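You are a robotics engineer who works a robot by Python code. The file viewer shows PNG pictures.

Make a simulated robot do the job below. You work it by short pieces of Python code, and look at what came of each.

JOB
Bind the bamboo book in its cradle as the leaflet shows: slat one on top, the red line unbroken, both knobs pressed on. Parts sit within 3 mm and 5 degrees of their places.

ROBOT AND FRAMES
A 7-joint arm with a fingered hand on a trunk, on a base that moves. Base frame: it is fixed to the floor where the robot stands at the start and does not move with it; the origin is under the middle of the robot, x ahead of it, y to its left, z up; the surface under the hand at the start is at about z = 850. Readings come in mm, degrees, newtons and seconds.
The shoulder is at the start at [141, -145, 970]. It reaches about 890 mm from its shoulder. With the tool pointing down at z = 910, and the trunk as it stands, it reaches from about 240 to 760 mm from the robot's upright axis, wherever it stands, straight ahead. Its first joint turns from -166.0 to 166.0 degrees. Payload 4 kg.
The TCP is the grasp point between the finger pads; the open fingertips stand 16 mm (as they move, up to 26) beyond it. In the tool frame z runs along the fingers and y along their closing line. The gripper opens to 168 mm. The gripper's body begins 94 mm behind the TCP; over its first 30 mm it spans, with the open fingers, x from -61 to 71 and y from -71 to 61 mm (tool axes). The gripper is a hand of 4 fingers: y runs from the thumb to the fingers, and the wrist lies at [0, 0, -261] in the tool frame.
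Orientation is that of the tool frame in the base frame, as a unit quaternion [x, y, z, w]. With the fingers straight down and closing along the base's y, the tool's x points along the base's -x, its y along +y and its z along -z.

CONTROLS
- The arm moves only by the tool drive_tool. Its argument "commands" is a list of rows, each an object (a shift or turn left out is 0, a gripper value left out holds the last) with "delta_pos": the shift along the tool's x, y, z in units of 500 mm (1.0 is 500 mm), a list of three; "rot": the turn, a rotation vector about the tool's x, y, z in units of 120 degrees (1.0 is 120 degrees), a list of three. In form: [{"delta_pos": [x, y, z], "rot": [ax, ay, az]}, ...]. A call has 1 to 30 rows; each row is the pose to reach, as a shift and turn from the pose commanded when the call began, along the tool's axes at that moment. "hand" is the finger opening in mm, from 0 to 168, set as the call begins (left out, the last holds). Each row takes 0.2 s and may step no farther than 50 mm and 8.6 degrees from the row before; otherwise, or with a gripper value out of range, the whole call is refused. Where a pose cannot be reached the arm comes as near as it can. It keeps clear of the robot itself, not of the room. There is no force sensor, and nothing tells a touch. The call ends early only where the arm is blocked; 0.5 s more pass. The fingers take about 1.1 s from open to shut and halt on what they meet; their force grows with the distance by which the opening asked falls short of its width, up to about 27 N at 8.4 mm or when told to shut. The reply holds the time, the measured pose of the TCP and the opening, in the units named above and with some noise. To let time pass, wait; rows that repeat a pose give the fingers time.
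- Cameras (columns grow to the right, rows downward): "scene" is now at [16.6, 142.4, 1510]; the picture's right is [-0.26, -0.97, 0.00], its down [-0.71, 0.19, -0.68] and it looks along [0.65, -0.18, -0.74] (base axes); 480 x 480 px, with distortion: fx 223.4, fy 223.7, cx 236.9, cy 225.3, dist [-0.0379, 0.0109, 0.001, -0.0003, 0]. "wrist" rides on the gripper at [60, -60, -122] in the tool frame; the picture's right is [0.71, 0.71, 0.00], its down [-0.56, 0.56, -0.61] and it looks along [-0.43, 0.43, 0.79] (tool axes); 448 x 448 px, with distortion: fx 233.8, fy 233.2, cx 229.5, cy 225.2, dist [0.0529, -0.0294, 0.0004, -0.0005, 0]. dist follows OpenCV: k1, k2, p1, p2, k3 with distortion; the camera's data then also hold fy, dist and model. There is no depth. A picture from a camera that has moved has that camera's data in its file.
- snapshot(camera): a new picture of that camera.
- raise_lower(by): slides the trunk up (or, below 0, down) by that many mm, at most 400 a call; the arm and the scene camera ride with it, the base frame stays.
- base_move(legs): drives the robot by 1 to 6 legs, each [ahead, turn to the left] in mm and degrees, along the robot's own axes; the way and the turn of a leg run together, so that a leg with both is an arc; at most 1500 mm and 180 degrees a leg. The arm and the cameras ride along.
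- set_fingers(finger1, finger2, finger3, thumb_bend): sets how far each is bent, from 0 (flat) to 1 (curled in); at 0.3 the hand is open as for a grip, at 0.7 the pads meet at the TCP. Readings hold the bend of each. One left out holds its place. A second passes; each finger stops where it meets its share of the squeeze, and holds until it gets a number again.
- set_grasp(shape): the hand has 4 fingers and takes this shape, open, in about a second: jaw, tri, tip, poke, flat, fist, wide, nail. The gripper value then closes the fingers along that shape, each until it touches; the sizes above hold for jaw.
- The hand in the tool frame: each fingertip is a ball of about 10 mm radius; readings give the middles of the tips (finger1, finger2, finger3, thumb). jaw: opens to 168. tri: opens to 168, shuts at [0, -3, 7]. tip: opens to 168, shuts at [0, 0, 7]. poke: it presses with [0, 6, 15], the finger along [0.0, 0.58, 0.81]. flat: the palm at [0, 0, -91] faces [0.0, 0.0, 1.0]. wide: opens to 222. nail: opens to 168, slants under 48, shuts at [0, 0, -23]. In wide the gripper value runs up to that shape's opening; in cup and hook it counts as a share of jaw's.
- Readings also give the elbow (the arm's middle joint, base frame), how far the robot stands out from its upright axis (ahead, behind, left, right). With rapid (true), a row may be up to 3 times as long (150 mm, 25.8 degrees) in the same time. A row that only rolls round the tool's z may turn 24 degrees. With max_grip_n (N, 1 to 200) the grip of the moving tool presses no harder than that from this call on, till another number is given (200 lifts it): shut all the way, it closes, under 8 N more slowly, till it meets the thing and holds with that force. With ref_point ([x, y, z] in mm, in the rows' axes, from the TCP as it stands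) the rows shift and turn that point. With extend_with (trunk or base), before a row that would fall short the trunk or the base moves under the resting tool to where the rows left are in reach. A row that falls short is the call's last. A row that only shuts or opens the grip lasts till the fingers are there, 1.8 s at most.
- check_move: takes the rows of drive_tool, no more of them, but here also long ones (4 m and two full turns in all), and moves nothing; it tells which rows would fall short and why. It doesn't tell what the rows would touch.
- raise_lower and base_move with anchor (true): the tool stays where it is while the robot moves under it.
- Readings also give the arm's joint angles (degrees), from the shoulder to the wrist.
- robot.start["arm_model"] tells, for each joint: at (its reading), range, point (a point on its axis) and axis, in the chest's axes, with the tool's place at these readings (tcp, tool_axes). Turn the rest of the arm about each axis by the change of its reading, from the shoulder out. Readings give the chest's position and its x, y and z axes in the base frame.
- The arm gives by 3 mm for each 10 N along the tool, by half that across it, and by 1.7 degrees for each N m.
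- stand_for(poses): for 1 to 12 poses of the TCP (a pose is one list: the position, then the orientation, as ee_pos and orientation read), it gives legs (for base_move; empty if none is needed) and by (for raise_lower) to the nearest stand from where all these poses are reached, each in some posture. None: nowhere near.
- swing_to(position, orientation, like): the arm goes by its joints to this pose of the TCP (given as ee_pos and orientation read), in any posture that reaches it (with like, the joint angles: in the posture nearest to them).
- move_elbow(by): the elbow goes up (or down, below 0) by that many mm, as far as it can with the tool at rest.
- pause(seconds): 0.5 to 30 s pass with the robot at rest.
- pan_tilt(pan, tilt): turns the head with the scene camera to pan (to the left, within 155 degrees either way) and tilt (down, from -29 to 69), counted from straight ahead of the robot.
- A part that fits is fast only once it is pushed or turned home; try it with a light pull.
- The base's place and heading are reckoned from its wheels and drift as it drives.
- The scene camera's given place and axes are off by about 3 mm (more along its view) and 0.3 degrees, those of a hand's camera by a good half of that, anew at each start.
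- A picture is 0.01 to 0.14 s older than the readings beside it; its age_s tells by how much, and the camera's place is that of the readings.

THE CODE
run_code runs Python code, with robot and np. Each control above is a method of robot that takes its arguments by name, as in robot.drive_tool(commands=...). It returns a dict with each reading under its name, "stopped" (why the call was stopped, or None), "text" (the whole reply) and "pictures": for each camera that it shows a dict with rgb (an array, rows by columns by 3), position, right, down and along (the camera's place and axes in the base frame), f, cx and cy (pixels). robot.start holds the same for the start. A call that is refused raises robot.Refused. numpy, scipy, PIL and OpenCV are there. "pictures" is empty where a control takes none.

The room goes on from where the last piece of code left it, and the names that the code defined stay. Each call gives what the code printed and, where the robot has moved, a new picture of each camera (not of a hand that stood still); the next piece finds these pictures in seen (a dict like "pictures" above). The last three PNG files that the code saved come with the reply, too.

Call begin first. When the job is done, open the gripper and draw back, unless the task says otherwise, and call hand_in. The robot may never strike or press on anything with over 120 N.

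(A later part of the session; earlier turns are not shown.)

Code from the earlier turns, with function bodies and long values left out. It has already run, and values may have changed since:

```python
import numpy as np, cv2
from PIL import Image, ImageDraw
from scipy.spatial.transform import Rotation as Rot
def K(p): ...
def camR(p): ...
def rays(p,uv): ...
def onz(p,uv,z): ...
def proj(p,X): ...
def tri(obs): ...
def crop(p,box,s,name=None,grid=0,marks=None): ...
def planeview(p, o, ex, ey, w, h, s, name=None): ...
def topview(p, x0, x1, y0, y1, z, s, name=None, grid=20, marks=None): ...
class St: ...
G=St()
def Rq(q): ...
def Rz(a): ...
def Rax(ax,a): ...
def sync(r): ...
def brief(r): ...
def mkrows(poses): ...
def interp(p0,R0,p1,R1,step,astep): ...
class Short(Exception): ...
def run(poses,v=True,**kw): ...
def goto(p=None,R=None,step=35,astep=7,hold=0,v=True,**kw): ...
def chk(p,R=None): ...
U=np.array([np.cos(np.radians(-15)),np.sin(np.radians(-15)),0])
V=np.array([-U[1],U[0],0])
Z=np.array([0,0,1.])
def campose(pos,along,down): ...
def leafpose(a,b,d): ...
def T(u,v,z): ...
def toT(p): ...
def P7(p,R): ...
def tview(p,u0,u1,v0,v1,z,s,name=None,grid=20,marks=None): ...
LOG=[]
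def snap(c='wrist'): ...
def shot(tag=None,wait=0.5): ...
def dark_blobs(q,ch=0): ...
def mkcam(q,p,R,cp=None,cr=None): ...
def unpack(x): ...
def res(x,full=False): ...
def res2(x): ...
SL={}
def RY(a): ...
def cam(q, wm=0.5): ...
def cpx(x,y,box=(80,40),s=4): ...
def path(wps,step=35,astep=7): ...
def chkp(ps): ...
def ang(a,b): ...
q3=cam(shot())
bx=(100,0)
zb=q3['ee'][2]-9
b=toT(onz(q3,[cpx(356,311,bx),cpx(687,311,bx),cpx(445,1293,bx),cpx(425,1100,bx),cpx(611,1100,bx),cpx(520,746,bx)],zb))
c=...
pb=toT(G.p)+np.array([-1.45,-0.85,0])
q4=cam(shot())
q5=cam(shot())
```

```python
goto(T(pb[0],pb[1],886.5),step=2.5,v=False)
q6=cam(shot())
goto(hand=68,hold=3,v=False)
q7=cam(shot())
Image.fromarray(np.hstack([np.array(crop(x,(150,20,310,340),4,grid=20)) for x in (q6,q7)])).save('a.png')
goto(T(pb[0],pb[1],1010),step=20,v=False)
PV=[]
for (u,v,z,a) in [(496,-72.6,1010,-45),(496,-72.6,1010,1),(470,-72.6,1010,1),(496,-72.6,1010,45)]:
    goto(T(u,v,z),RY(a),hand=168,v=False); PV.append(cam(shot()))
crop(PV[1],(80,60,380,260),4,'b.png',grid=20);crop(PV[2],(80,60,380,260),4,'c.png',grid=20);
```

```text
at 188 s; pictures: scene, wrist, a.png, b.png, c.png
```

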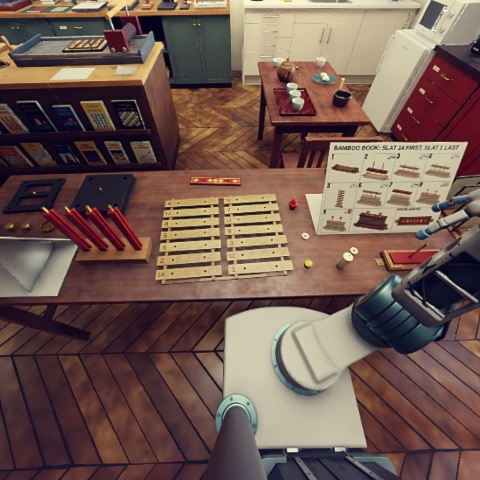

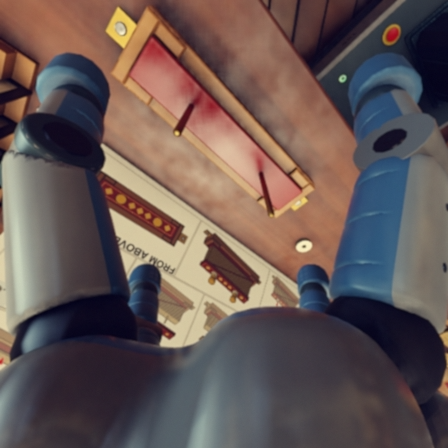

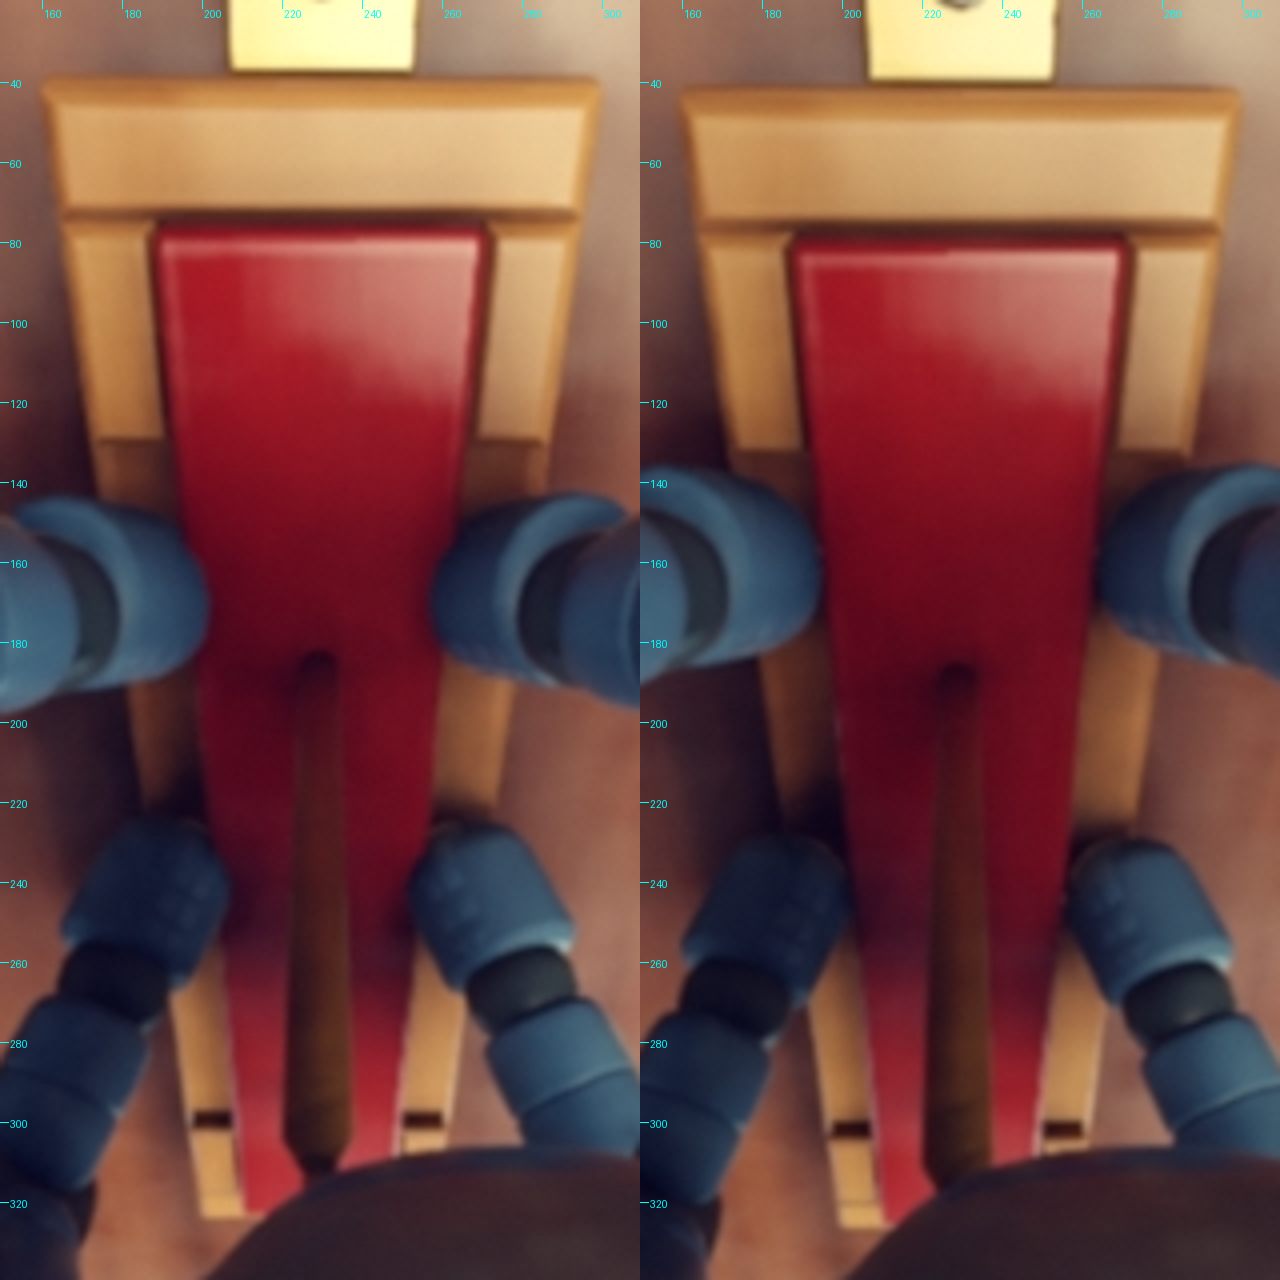

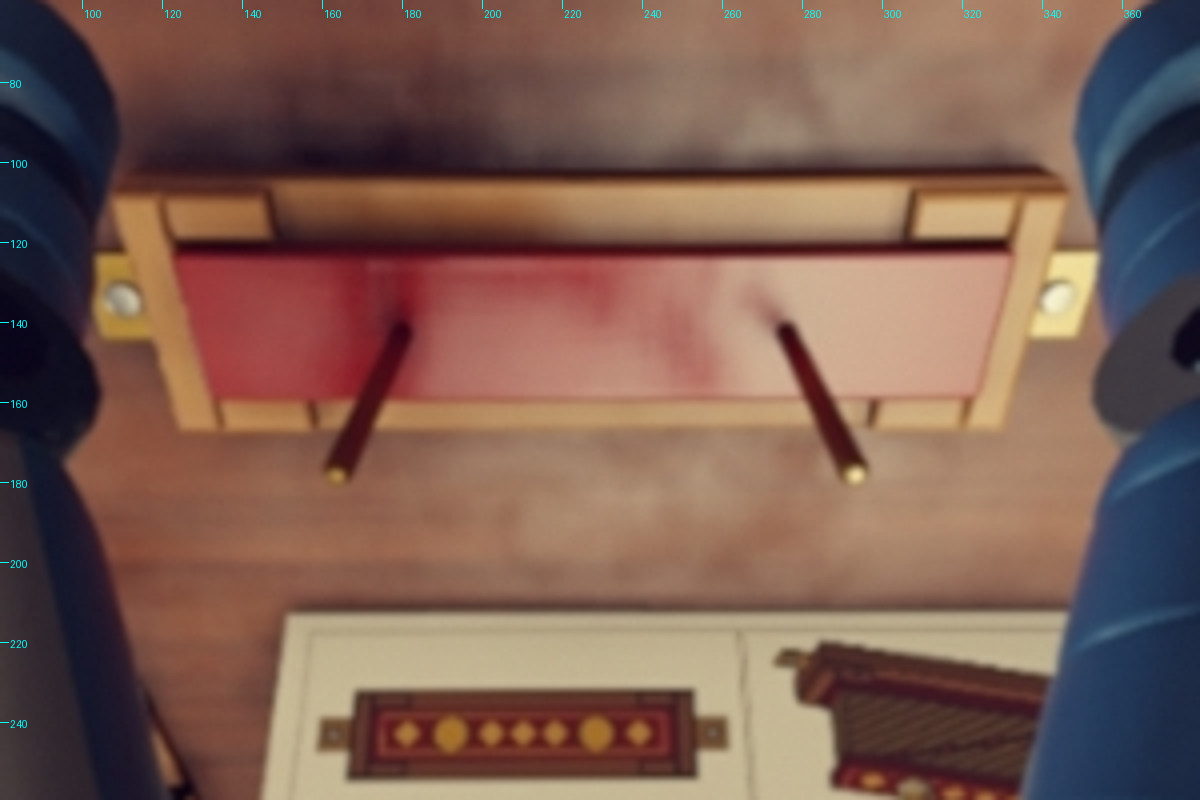

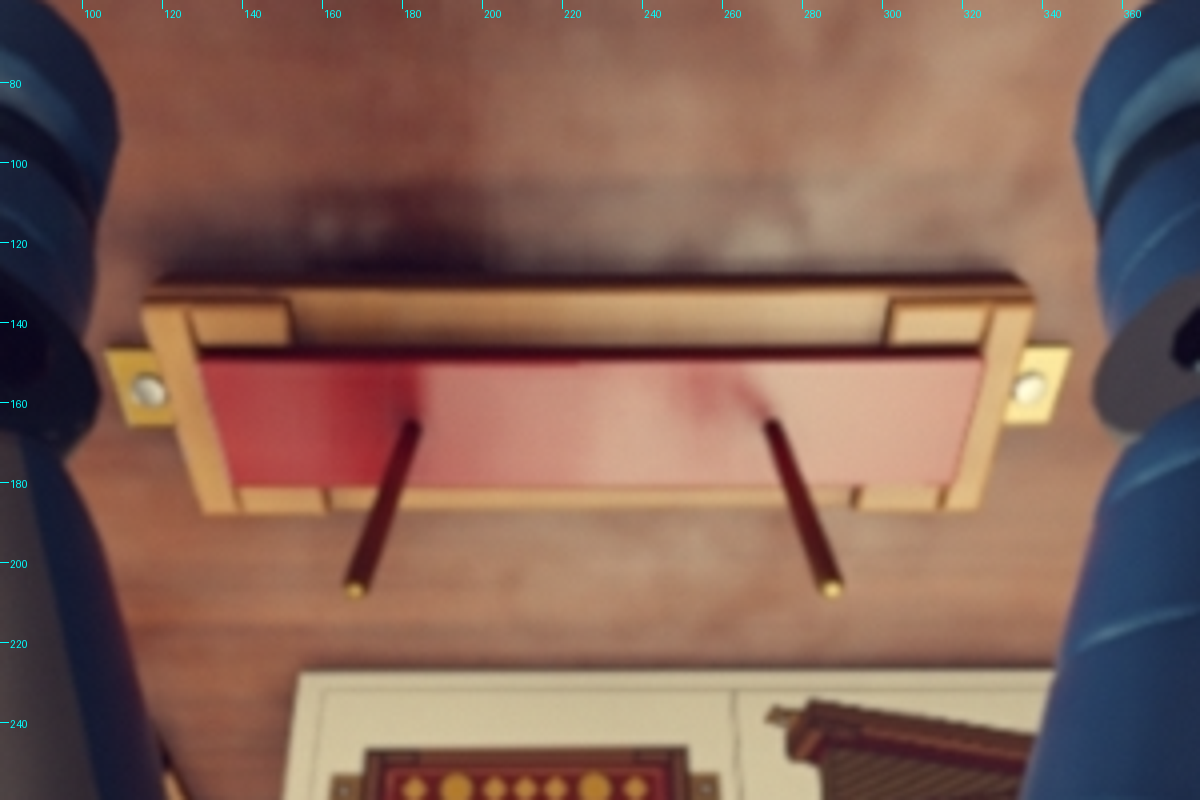

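```python
from scipy.ndimage import map_coordinates, gaussian_filter
def tipfind(q,uv,rad=6):
    a=q['rgb'].astype(float); s=gaussian_filter(a[...,1]-0.9*a[...,2]+0.3*a[...,0],1.0)-gaussian_filter(a[...,1]-0.9*a[...,2]+0.3*a[...,0],3.0)
    x,y=np.round(uv).astype(int); w=s[y-rad:y+rad+1,x-rad:x+rad+1]; j,i=np.unravel_index(w.argmax(),w.shape); x+=i-rad;y+=j-rad
    w=np.clip(s[y-3:y+4,x-3:x+4]-0.35*s[y,x],0,None); yy,xx=np.mgrid[-3:4,-3:4]
    return np.array([x+(w*xx).sum()/w.sum(),y+(w*yy).sum()/w.sum()]),s[y,x]
PT=[T(494.9,-23,964),T(496.7,-123,964)]
out=[];ims=[]
for X in PT:
    o=[(q,tipfind(q,proj(q,X))[0]) for q in PV]; Y,e=tri(o); print(toT(Y),np.round(e,2)); out.append(Y)
    ims.append(np.hstack([np.array(crop(q,(int(uv[0])-14,int(uv[1])-14,int(uv[0])+14,int(uv[1])+14),12,marks=[uv])) for q,uv in o]))
Image.fromarray(np.vstack(ims)).save('a.png'); PT=out; print(np.linalg.norm(PT[0]-PT[1]),ang(*toT(np.array(PT))))
E_=np.array([np.r_[q['ee']-q['cp'],np.degrees(Rot.from_matrix(q['Rm']@q['cR'].T).as_rotvec())] for q in LOG[-18:]]); print(E_.mean(0),E_.std(0))
```

```text
[494.07 -22.9  966.75] [1.12 0.11 0.56 0.31]
[ 492.52 -121.84  971.26] [4.36 1.58 1.03 3.25]
99.05519558793478 -0.8970175430102472
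[ 0.37 -0.84 -1.15  0.16  0.09  0.14] [0.96 0.95 0.6  0.1  0.1  0.21]
at 188 s; pictures: a.png
```

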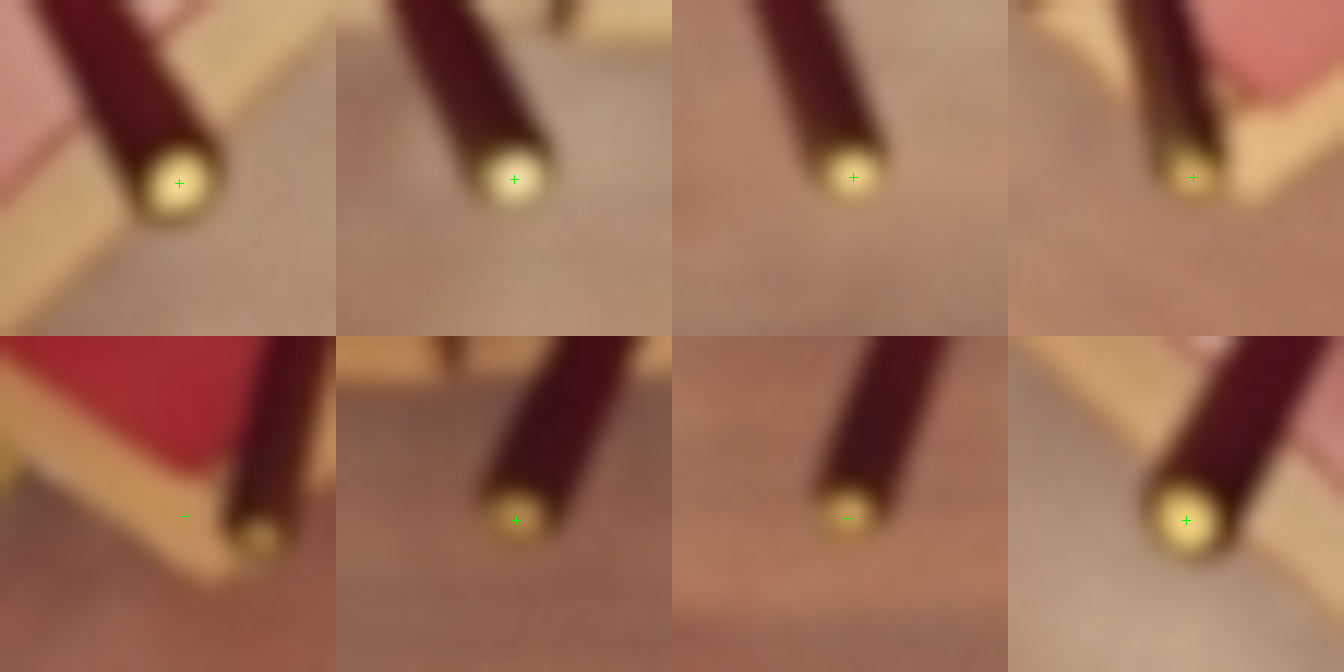

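```python
PT=[T(494.1,-22.9,966.7),T(495.8,-122.9,966.7)]
out=[]
for X in PT:
    o=[(q,tipfind(q,proj(q,X),2)[0]) for q in PV]; Y,e=tri(o); print(toT(Y),np.round(e,2)); out.append(Y)
PT=out; print(np.linalg.norm(PT[0]-PT[1]),ang(*toT(np.array(PT))))
G.p=G.p+np.array([0.3,-0.7,-1.1]); G.R=Rot.from_rotvec(np.radians([0.15,0.1,0.12])).as_matrix()@G.R
goto(T(480,-50,1040),RY(0),hand=70,v=False)
run(path([(T(580,220,1100),RY(0)),(T(600,400,1100),RY(0)),(T(560,620,1030),RY(4))],28))
c,a=SL[14]
for aa in (a,a-90,a+90):
    print(aa,chkp(path([(T(*c,960),RY(aa)),(T(*c,870),RY(aa))],45,8)))
```

```text
[494.07 -22.9  966.75] [1.12 0.11 0.56 0.31]
[ 495.14 -122.49  968.27] [0.75 0.27 0.31 0.65]
99.60682842594326 0.6176641322204771
t 195.7 ee [702.1, 452.6, 1028.3] err [ 0.71 -1.34 -1.7 ] rerr [-0.21 -0.15 -0.21] w 69.0 J [-26.2, -21.4, -14.1, 115.9, 1.0, 78.2, -2.6] stopped None
4.385381920341362 every row is in reach
-85.61461807965864 every row is in reach
94.38538192034136 every row is in reach
at 196 s; pictures: scene, wrist
```

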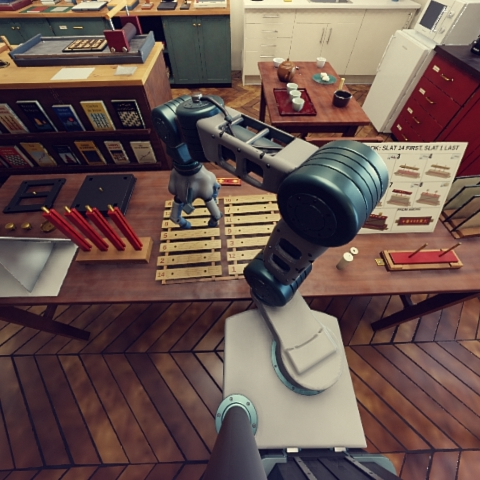

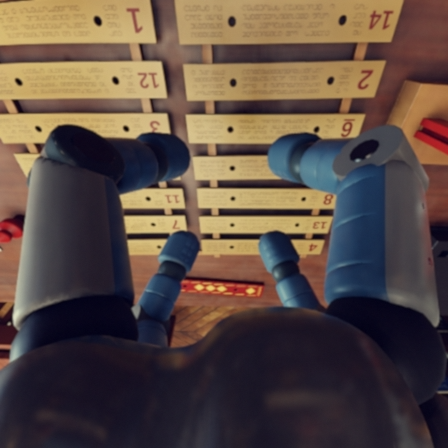

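```python
ZS=865.3
def axes(a): a=np.radians(a); return np.array([np.cos(a),np.sin(a)]),np.array([-np.sin(a),np.cos(a)])
def holes_of(n):
    c,a=SL[n]; e=axes(a)[1]; return np.array([c+50*e,c-50*e])
def update(q,tol=7,v=True):
    B=dark_blobs(q)
    if not len(B): return []
    X=toT(onz(q,B[:,:2],ZS))[:,:2]; got=[]
    for n in list(SL):
        h=holes_of(n); D=np.linalg.norm(h[:,None]-X[None],axis=2); j=D.argmin(1)
        if D.min(1).max()<tol:
            a,b=X[j]; L=np.linalg.norm(a-b)
            if abs(L-100)<2 and np.linalg.norm((a+b)/2-toT(q['position'])[:2])<150:
                if v: print(' slat',n,(a+b)/2,'moved',(a+b)/2-SL[n][0],'ang %.2f (%.2f) L %.2f'%(ang(a,b),SL[n][1],L))
                SL[n]=((a+b)/2,ang(a,b)); got.append(n)
    return got
def look(n,hand=57,tol=7,z=925):
    c,a=SL[n]; f=axes(a)[0]
    goto(T(*(c+55*f),z),RY(a),hand=hand,step=25,v=False)
    q=cam(shot()); got=update(q,tol); return q,got
def drag(n,d,zt=ZS+16.5-1.0):
    c,a=SL[n]; f=axes(a)[0]
    goto(T(*c,900),RY(a),hand=14,hold=3,step=20,v=False)
    goto(T(*c,zt+4),step=8,v=False)
    qa=cam(shot())
    goto(T(*c,zt),step=2,v=False)
    qb=cam(shot())
    goto(T(*(c+d*f),zt),step=3,v=False)
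    qc=cam(shot())
    goto(T(*(c+d*f),905),step=10,v=False)
    SL[n]=(c+d*f,a)
    return qa,qb,qc
q,got=look(14)
qs=drag(14,-9)
for x in qs: print(x['ee']-x['cp'],x['tips'].tolist())
q,got=look(14,tol=11)
Image.fromarray(np.hstack([np.array(crop(x,(110,110,350,310),2)) for x in qs])).save('a.png')
```

```text
 slat 6 [553.93 670.19] moved [-0.33 -0.28] ang 3.64 (3.75) L 100.08
[ 0.29  1.49 -1.3 ] [[16.3, 0.1, 7.2], [-0.2, 16.5, 6.0], [-15.9, -0.3, 6.9], [-0.2, -16.1, 6.6]]
[ 0.79 -0.91  1.  ] [[16.3, 0.1, 7.2], [-0.2, 16.5, 6.0], [-15.9, -0.3, 6.9], [-0.2, -16.1, 6.6]]
[1.43 0.53 1.  ] [[15.8, 0.1, 7.1], [-0.2, 16.5, 6.0], [-15.9, -0.3, 6.9], [-0.2, -16.3, 6.6]]
 slat 6 [554.09 669.9 ] moved [ 0.17 -0.29] ang 3.66 (3.64) L 100.25
at 206 s; pictures: scene, wrist, a.png
```

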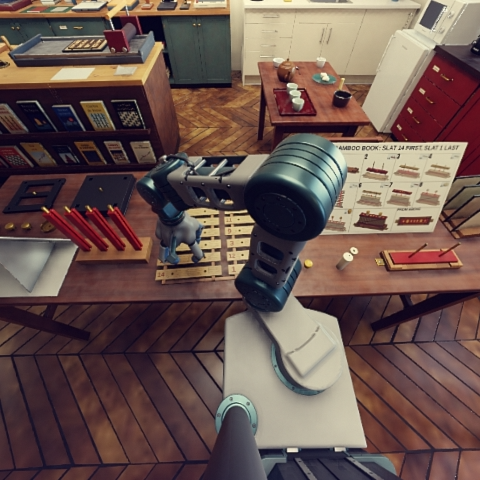

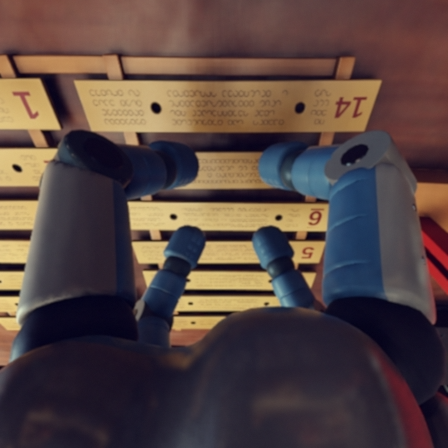

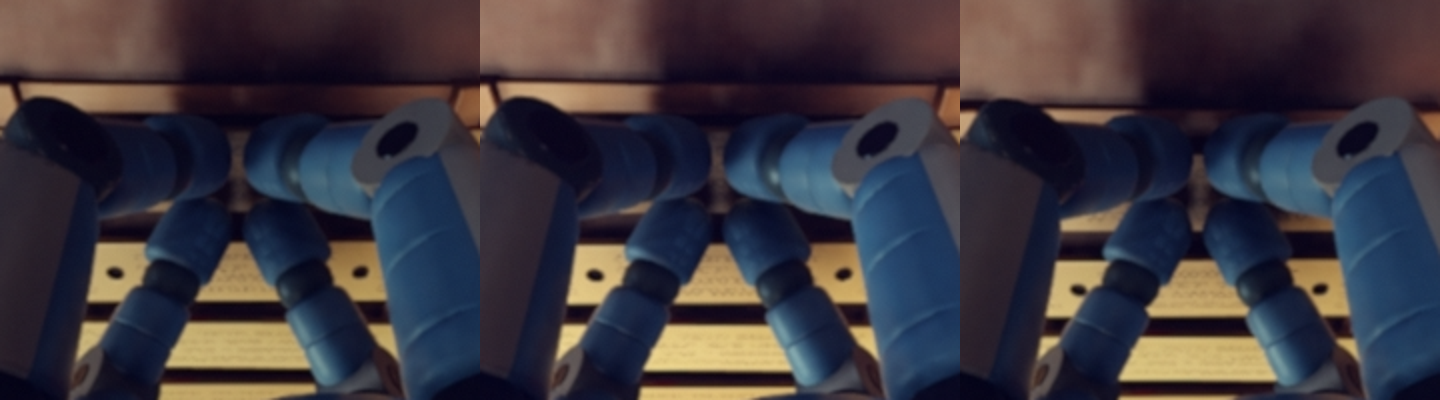

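```python
def disc_find(q,o,ex,ey,rad=9,r0=3.5,s=4):
    # dark disc on the plane through o; returns offset (along ex,ey), contrast
    Rr=rad+8
    im=planeview(q,np.array(o)-Rr*ex-Rr*ey,ex,ey,2*Rr+1/s,2*Rr+1/s,s).astype(np.float32)
    g=np.log(im[...,0]*0.6+im[...,1]*0.4+8)
    k=int(7*s); yy,xx=np.mgrid[-k:k+1,-k:k+1]/s; rr=np.hypot(xx,yy)
    din=(rr<r0-0.8).astype(np.float32); din/=din.sum()
    inn=cv2.filter2D(g,-1,din)
    outs=[]
    for a0 in range(8):
        m=((rr>r0+1.2)&(rr<r0+3)&(np.cos(np.arctan2(yy,xx)-a0*np.pi/4)>0.92)).astype(np.float32); outs.append(cv2.filter2D(g,-1,m/m.sum()))
    sc=np.min(outs,0)-inn
    n=g.shape[0]; Y,X=np.mgrid[:n,:g.shape[1]]/s-Rr
    sc[np.hypot(X,Y)>rad]=-9
    j,i=np.unravel_index(sc.argmax(),sc.shape); c=np.array([X[j,i],Y[j,i]])
    L=im[...,0]*0.6+im[...,1]*0.4
    for it in range(3):
        an=np.arange(32)*np.pi/16; rs=np.arange(1,r0+3.01,0.1); pts=[]
        for a in an:
            pr=map_coordinates(L,[(c[1]+Rr+rs*np.sin(a))*s,(c[0]+Rr+rs*np.cos(a))*s],order=1)
            lo=pr[:6].mean();hi=pr[-10:].mean(); mid=(lo+hi)/2
            ii=np.nonzero(pr>mid)[0]
            if len(ii)==0 or ii[0]==0: continue
            ii=ii[0]; r=rs[ii-1]+0.1*(mid-pr[ii-1])/(pr[ii]-pr[ii-1]); pts.append((a,r))
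        pts=np.array(pts)
        if len(pts)<16: return c,0,0,9
        A=np.c_[np.ones(len(pts)),np.cos(pts[:,0]),np.sin(pts[:,0])]; x=np.linalg.lstsq(A,pts[:,1],rcond=None)[0]; c=c+x[1:]
    return c,sc[j,i],x[0],np.std(A@x-pts[:,1])
def find_slat(q,n,tol=8,v=True):
    P_=[]
    for h in holes_of(n):
        c,sc,r,e=disc_find(q,T(*h,ZS),U,V,tol); P_.append(h+c)
        if sc<0.45 or not 2.8<r<4.3 or e>0.35:
            if v: print('  no hole',n,sc,r,e)
            return False
    a,b=P_; L=np.linalg.norm(a-b)
    if abs(L-100)>2: print('  bad L',n,L); return False
    if v: print(' slat',n,(a+b)/2,'moved',(a+b)/2-SL[n][0],'ang %.2f (%.2f) L %.2f r %.2f'%(ang(a,b),SL[n][1],L,r))
    SL[n]=((a+b)/2,ang(a,b)); return True
def look(n,hand=57,tol=11,z=925,v=True):
    c,a=SL[n]; f=axes(a)[0]
    goto(T(*(c+55*f),z),RY(a),hand=hand,step=25,v=False)
    q=cam(shot()); ok=find_slat(q,n,tol,v); return q,ok
print(find_slat(q,14,11))
```

```text
slat 14 [459.87 665.04] moved [8.42 0.07] ang 4.35 (4.39) L 100.19 r 3.43
True
at 206 s; pictures: none, as the robot has not moved
```

```python
def camz(q,n):
    P_=[h+disc_find(q,T(*h,ZS),U,V,5)[0] for h in holes_of(n)]
    L=np.linalg.norm(P_[0]-P_[1]); hz=q['position'][2]-ZS
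    cu=toT(q['position'])[:2]; m=(P_[0]+P_[1])/2; m=cu+(m-cu)*100/L
    return ZS+hz*100/L-122, m-SL[n][0]
for x in qs: print(toT(x['cp']),toT(x['ee']),camz(x,6),np.degrees(Rot.from_matrix(x['Rm']@x['cR'].T).as_rotvec()),x['J'])
Image.fromarray(np.vstack([np.clip(np.array(crop(x,(40,130,420,260),3)).astype(float)**0.6*11,0,255).astype(np.uint8) for x in qs])).save('a.png')
```

```text
[460.42 665.66 884.8 ] [460.31 667.17 883.5 ] (np.float64(881.9015042947337), array([-3.76,  2.01])) [-0.11 -0.2  -0.08] [-39.1, -26.1, -9.5, 142.6, 0.3, 46.9, 15.4]
[460.42 665.66 880.8 ] [461.41 664.98 881.8 ] (np.float64(876.3451903225796), array([-9.97,  1.67])) [-0.05 -0.1  -0.18] [-38.9, -26.0, -9.1, 142.8, 0.1, 46.2, 15.1]
[451.44 664.97 880.8 ] [452.69 665.85 881.8 ] (np.float64(865.8957825046091), array([-22.45,  -2.65])) [-0.01 -0.26 -0.18] [-39.9, -26.5, -10.3, 144.0, 0.3, 46.3, 16.6]
at 206 s; pictures: a.png
```

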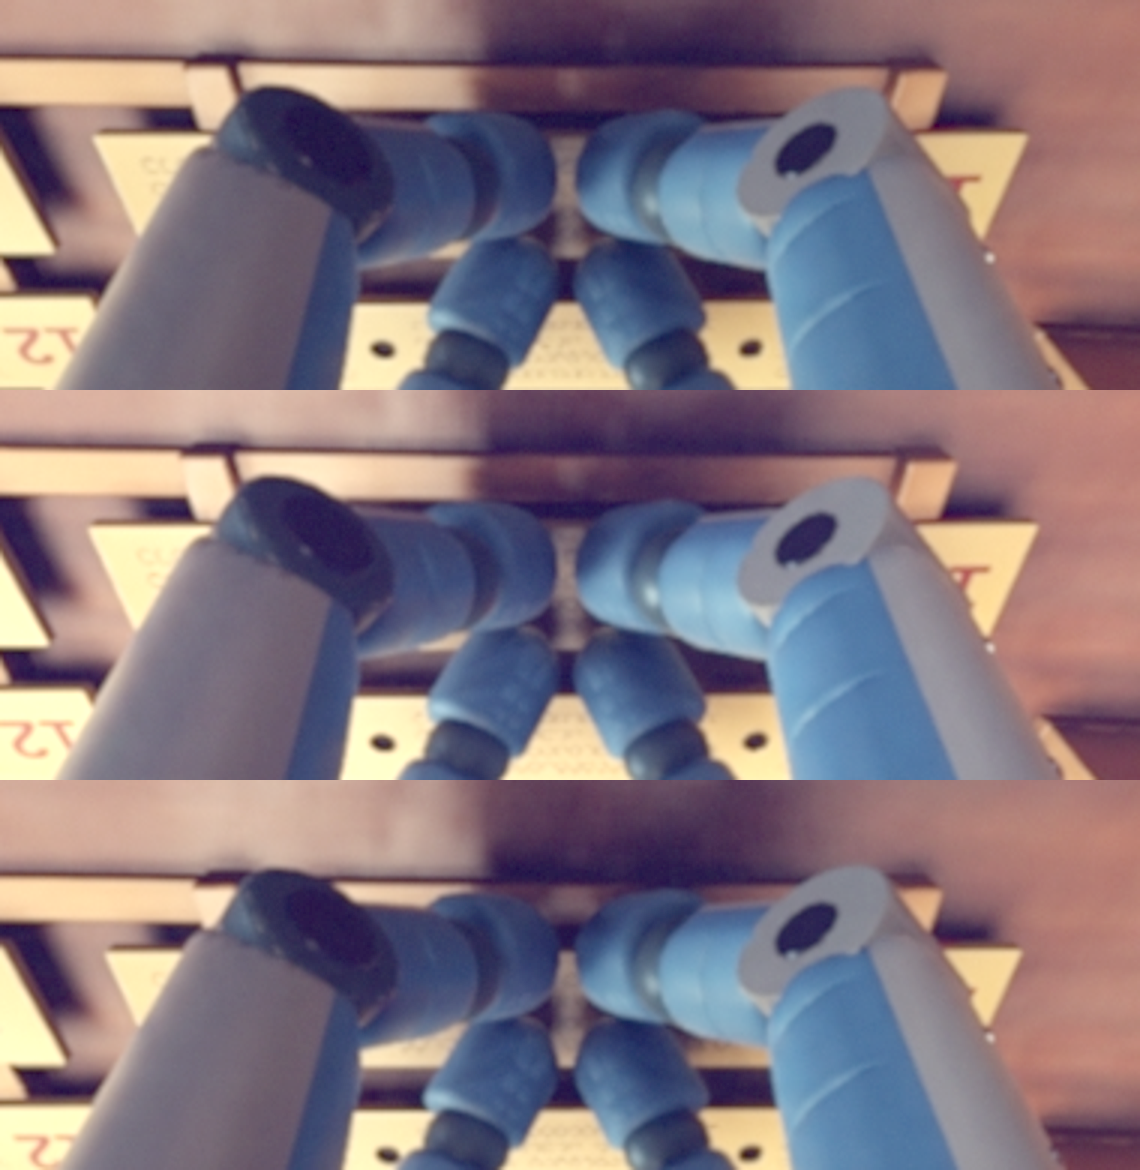

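```python
for x in qs: print(toT(x['cp']),toT(x['ee']),camz(x,2))
def cz(q,uvs,L0):
    P_=toT(onz(q,uvs,ZS))[:,:2]; L=np.linalg.norm(P_[0]-P_[1]); return L, P_.mean(0)
for x,uvs in zip(qs,[[(93,131),(1029,131)],[(90,522-390),(1039,522-390)],[(106,953-780),(1021,948-780)]]):
    print(cz(x,[cpx(*p_,(40,130),3) for p_ in uvs],200))
```

```text
[460.42 665.66 884.8 ] [460.31 667.17 883.5 ] (np.float64(883.4606660664854), array([-0.28, -0.84]))
[460.42 665.66 880.8 ] [461.41 664.98 881.8 ] (np.float64(881.2788763508267), array([-0.57, -0.74]))
[451.44 664.97 880.8 ] [452.69 665.85 881.8 ] (np.float64(880.5138360430977), array([-1.71, -0.77]))
(np.float64(200.01602308745626), array([443.56, 663.99]))
(np.float64(198.39269906774737), array([443.03, 664.29]))
(np.float64(198.57878822078698), array([443.11, 663.95]))
at 206 s; pictures: none, as the robot has not moved
```

```python
def push(n,d,gap=14.8,v=True):
    c,a=SL[n]; f=axes(a)[0]; s=np.sign(d); lat=26.2
    h=max(np.sqrt(max(9.5**2-(gap/2)**2,0))+0.3,2.5); he=np.sqrt(9.5**2-h*h); gp=min(gap/2,he+3)
    p0=c-s*(16+gp)*f+s*lat*f; p1=c+d*f-s*(16+he)*f+s*lat*f; z=ZS+h+7
    goto(T(*p0,895),RY(a),hand=55,step=20,hold=1,v=False)
    goto(T(*p0,z),step=5,hold=1,v=False)
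    qa=cam(shot())
    goto(T(*p1,z),step=2.5,v=False)
    qb=cam(shot())
    goto(T(*(p1-s*2*f),z+2),step=3,v=False)
    goto(T(*(p1-s*2*f),900),step=12,v=False)
    SL[n]=(c+d*f,a)
    if v:
        for x in (qa,qb): print(toT(x['ee']-x['cp']),x['tips'][:,2])
    return qa,qb
def bright(im): return np.clip((np.array(im).astype(float)/255)**0.7*255,0,255).astype(np.uint8)
qs=push(14,-13)
q,ok=look(14,tol=14)
Image.fromarray(np.vstack([bright(crop(x,(40,120,420,290),3)) for x in qs])).save('a.png')
```

```text
[ 2.11 -0.45 -0.56] [6.8 6.4 7.6 6.7]
[ 2.73 -0.33 -0.56] [6.8 6.4 7.6 6.7]
 slat 14 [450.31 663.91] moved [ 3.41 -0.15] ang 4.38 (4.35) L 100.56 r 3.44
at 214 s; pictures: scene, wrist, a.png
```

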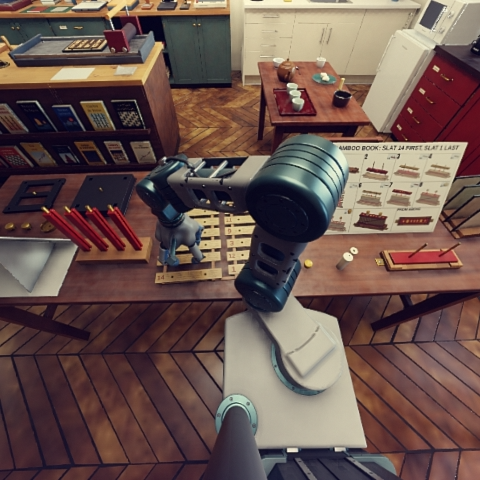

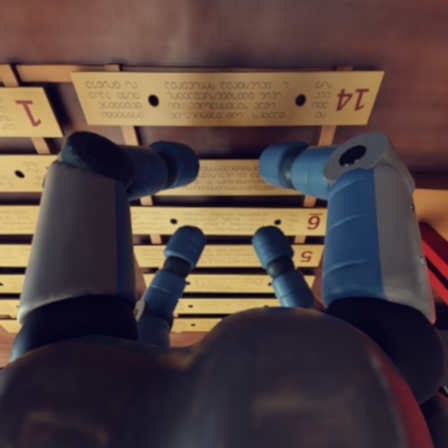

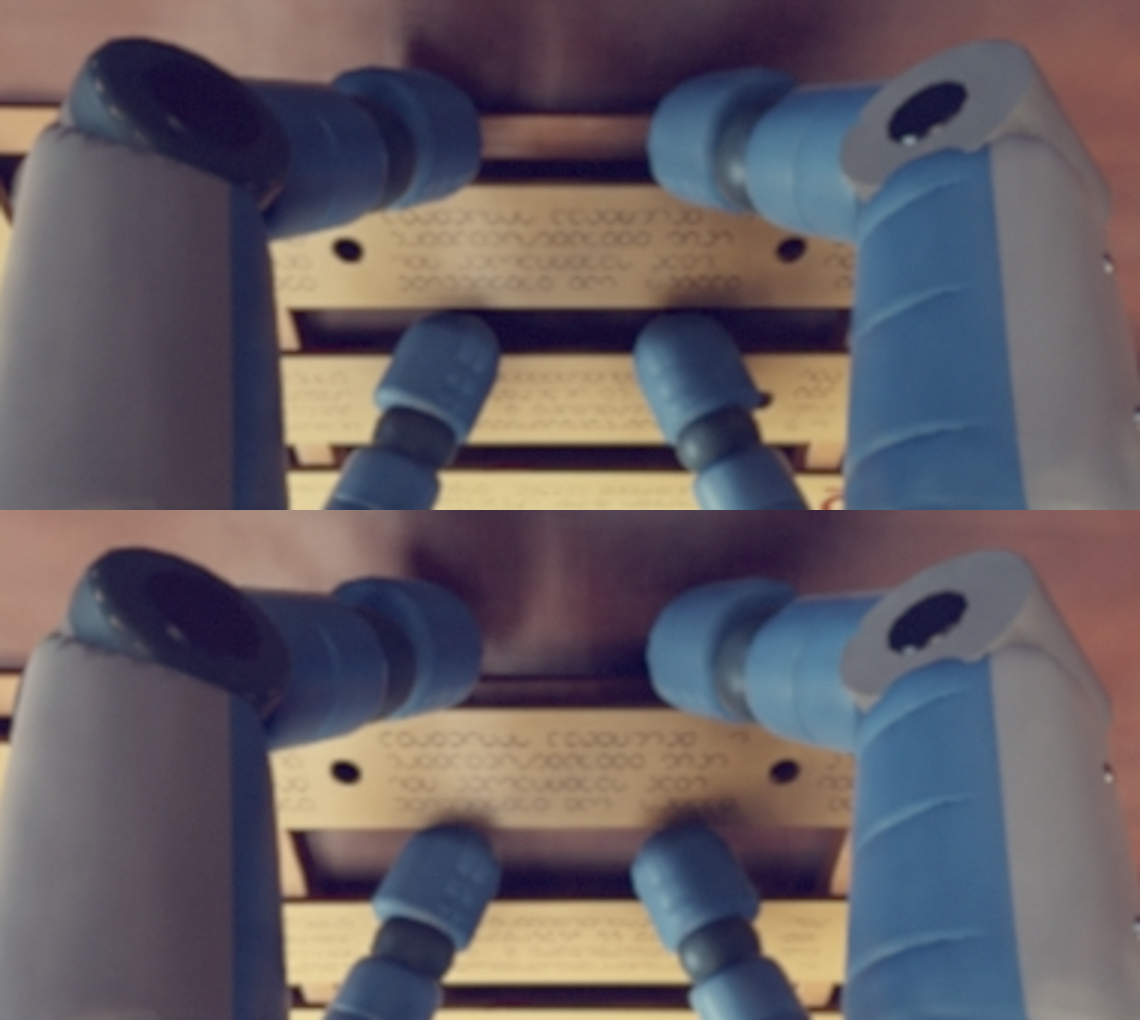

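```python
EA=np.array([1,1,0])/np.sqrt(2)   # tool axis along the slat (to world left)
EF=np.array([-1,1,0])/np.sqrt(2)  # tool axis to the far side
EZ=np.array([0,0,1.])
def toolcam(q): return mkcam(q,np.zeros(3),np.eye(3))
def inhand(q,z0,f0=0,a0=0,tol=5,r0=3.5):
    # slat pose in the tool frame: (far, along, z, yaw(ccw from above)), from both holes
    c=toolcam(q); P_=[];info=[]
    for s in (1,-1):
        o=EF*f0+EA*(a0+50*s)+EZ*z0
        d,sc,r,e=disc_find(c,o,EF,EA,tol,r0); P_.append(o+EF*d[0]+EA*d[1]); info+=[sc,r,e]
    P_=np.array(P_); L=np.linalg.norm(P_[0]-P_[1]); P_=G.camp+(P_-G.camp)*100/L
    m=P_.mean(0); d=P_[0]-P_[1]
    return np.array([m@EF,m@EA,m[2],np.degrees(np.arctan2(-(d@EF),d@EA))]),np.array(info)
def yawof(R): f=R@EF; return np.degrees(np.arctan2(f@V,f@U))
def nudge(df=0,da=0,dz=0,dyaw=0,**kw):
    return goto(G.p+G.R@(EF*df+EA*da)+Z*dz,Rz(dyaw)@G.R,v=False,**kw)
def grasp_pre(n,w=57):
    c,a=SL[n]
    goto(T(*c,900),RY(a),hand=w,step=20,v=False)
    goto(T(*c,881),step=8,v=False)
    for i in range(3):
        q=cam(shot()); ih,info=inhand(q,881-ZS); print(' pre',ih,info)
        if min(info[0],info[3])<0.4: raise Exception('holes not seen')
        if np.hypot(ih[0],ih[1]*0.6)<0.7 and abs(ih[3])<0.4: break
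        nudge(ih[0],ih[1],0,ih[3],step=3)
    return q,ih
q,ih=grasp_pre(14)
nudge(0,0,-(ih[2]-5.3),step=3.5,hold=1)
qa=cam(shot()); print(inhand(qa,5.3),toT(qa['ee']),qa['tips'])
Image.fromarray(np.vstack([bright(crop(x,(40,120,420,290),3)) for x in (q,qa)])).save('a.png')
```

```text
pre [-0.79  0.73 14.35  0.14] [1.35 3.31 0.16 1.31 3.24 0.15]
 pre [-0.12 -0.49 14.09  0.29] [1.49 3.39 0.08 1.48 3.26 0.14]
(array([-1.08,  0.54,  5.65,  0.1 ]), array([1.54, 3.32, 0.08, 2.07, 3.33, 0.05])) [451.22 664.01 871.6 ] [[ 37.8  -0.3   7.7]
 [  0.   38.1   6.6]
 [-37.7   0.5   6.7]
 [  0.  -37.9   6.9]]
at 219 s; pictures: scene, wrist, a.png
```

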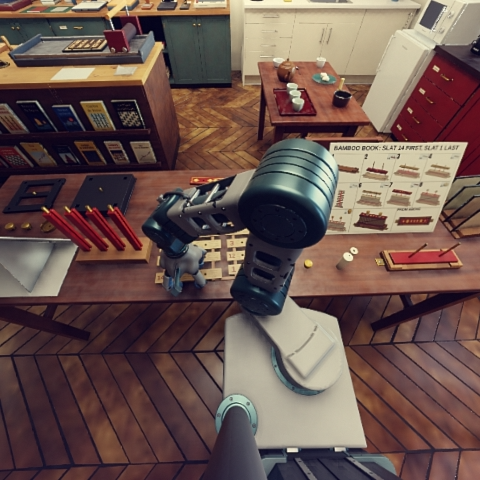

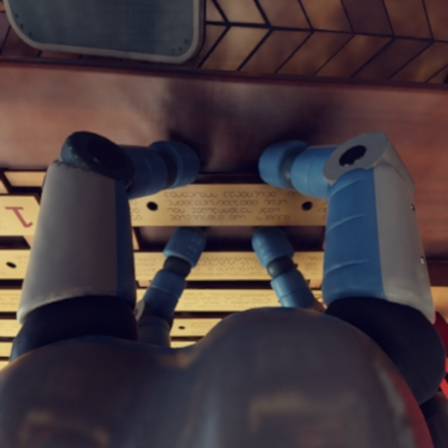

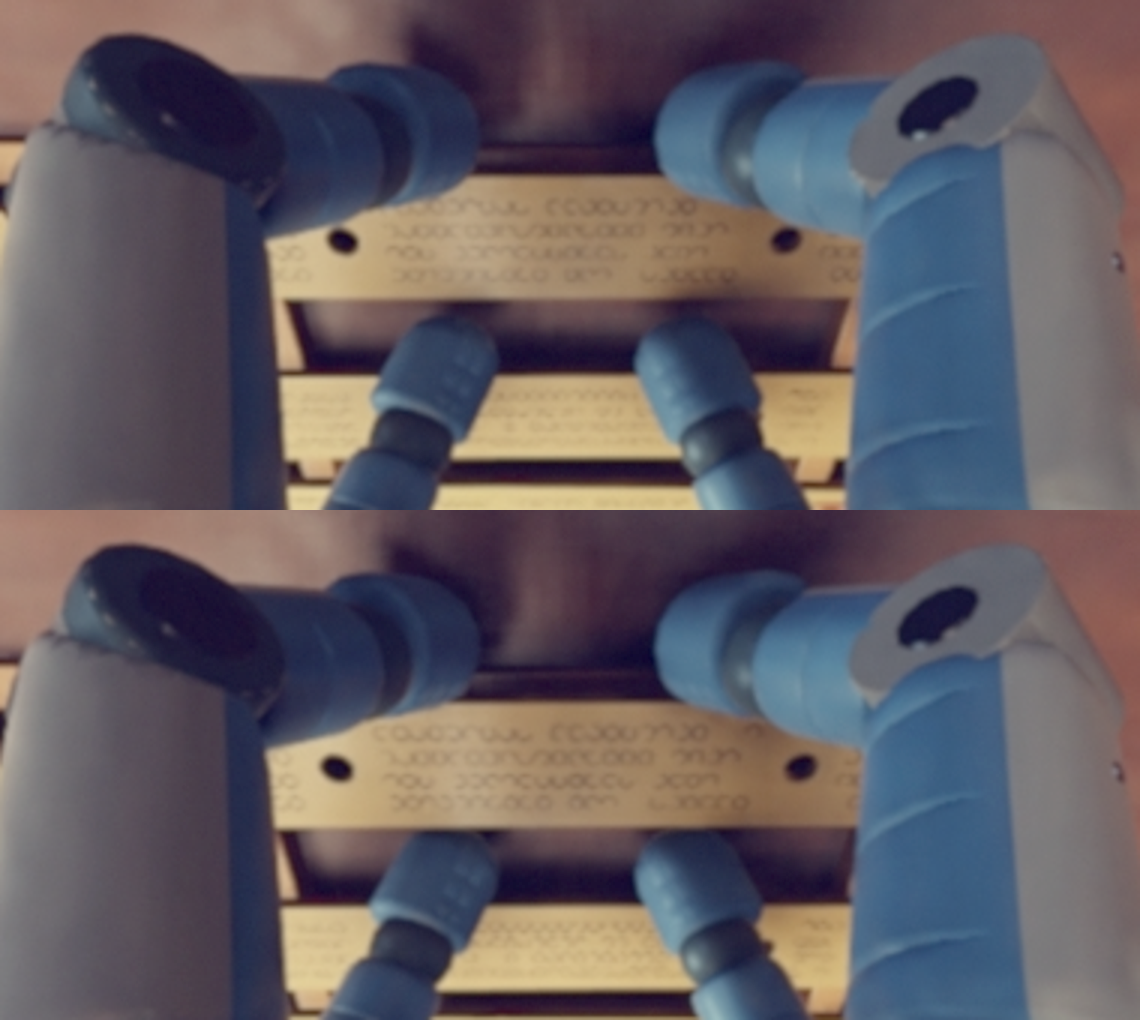

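```python
r=goto(hand=0,max_grip_n=7,hold=5); print(r['fingertips'])
qa=cam(shot()); print(inhand(qa,5.3),qa['w'])
nudge(dz=12,step=4); 
qb=cam(shot()); print(inhand(qb,5.3),qb['w'])
nudge(dz=60,step=12); 
qc=cam(shot(wait=2)); print(inhand(qc,5.3),qc['w'])
Image.fromarray(np.vstack([bright(crop(x,(40,120,420,290),3)) for x in (qa,qc)])).save('a.png')
```

```text
t 220.4 ee [607.7, 524.6, 871.6] err [ 1.54 -1.   -0.61] rerr [-0.11 -0.2  -0.32] w 48.1 J [-39.7, -27.1, -8.9, 145.2, 0.2, 43.7, 16.9] stopped None
[[31.4, 0.4, 6.3], [-0.9, 33.9, 6.3], [-33.3, 0.5, 6.1], [-1.0, -31.5, 6.9]]
(array([0.14, 1.29, 5.24, 0.12]), array([1.49, 3.33, 0.05, 1.66, 3.21, 0.17])) 48.1
(array([0.1 , 1.31, 5.25, 0.14]), array([1.03, 3.44, 0.08, 0.86, 3.51, 0.22])) 48.1
(array([-1.58,  0.54,  1.43,  3.94]), array([ 0.02,  3.73,  1.26, -0.42,  2.92,  1.25])) 44.1
at 226 s; pictures: scene, wrist, a.png
```

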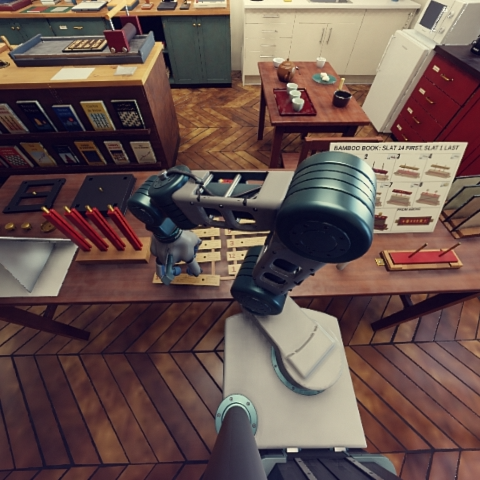

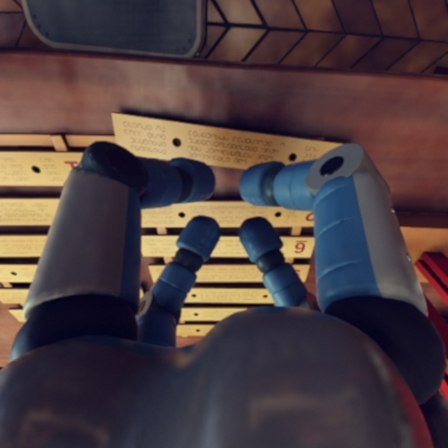

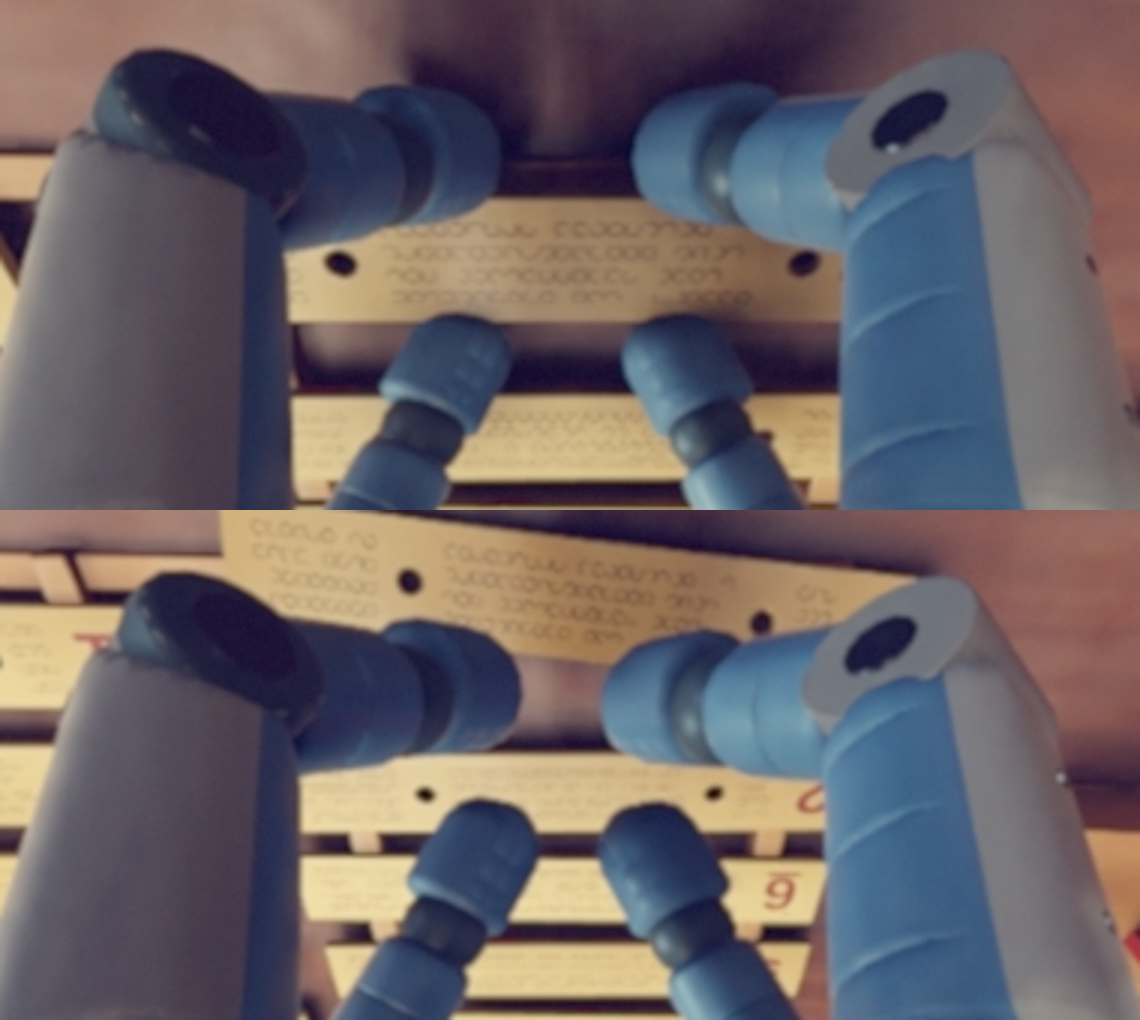

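```python
print(qb['tips'],qc['tips'],qc['age_s'])
q=cam(shot()); print(q['w'],q['tips'],G.r['bend'])
goto(T(505,665,935),RY(0),hand=80,step=20,v=False)
q=cam(shot())
B=dark_blobs(q); print(toT(onz(q,B[:,:2],ZS)))
crop(q,(0,0,448,300),3,'a.png',grid=20);
crop(snap('scene'),(140,230,260,310),8,'b.png');
```

```text
[[ 31.4   0.4   6.3]
 [ -0.9  33.9   6.3]
 [-33.3   0.5   6.1]
 [ -1.  -31.5   6.9]] [[ 24.3  -0.4   3.1]
 [ -0.5  23.5   3.7]
 [-23.2  -0.1   2.5]
 [  0.2 -26.7   3.8]] 0.036
0.0 [[ 10.7  -0.3   8.3]
 [  0.2  11.1   8.4]
 [-11.1  -0.2   8.2]
 [  0.5 -10.8   7.4]] [0.69, 0.69, 0.69, 0.7]
[[436.22 620.78 865.3 ]
 [441.85 720.7  865.3 ]
 [470.35 494.67 865.3 ]
 [550.33 720.51 865.3 ]
 [556.45 620.53 865.3 ]
 [592.35 427.25 865.3 ]
 [597.3  764.22 865.3 ]
 [616.84 407.89 865.3 ]
 [641.   399.3  865.3 ]
 [649.78 630.37 865.3 ]
 [694.69 369.03 865.3 ]
 [697.36 632.52 865.3 ]]
at 229 s; pictures: scene, wrist, a.png, b.png
```

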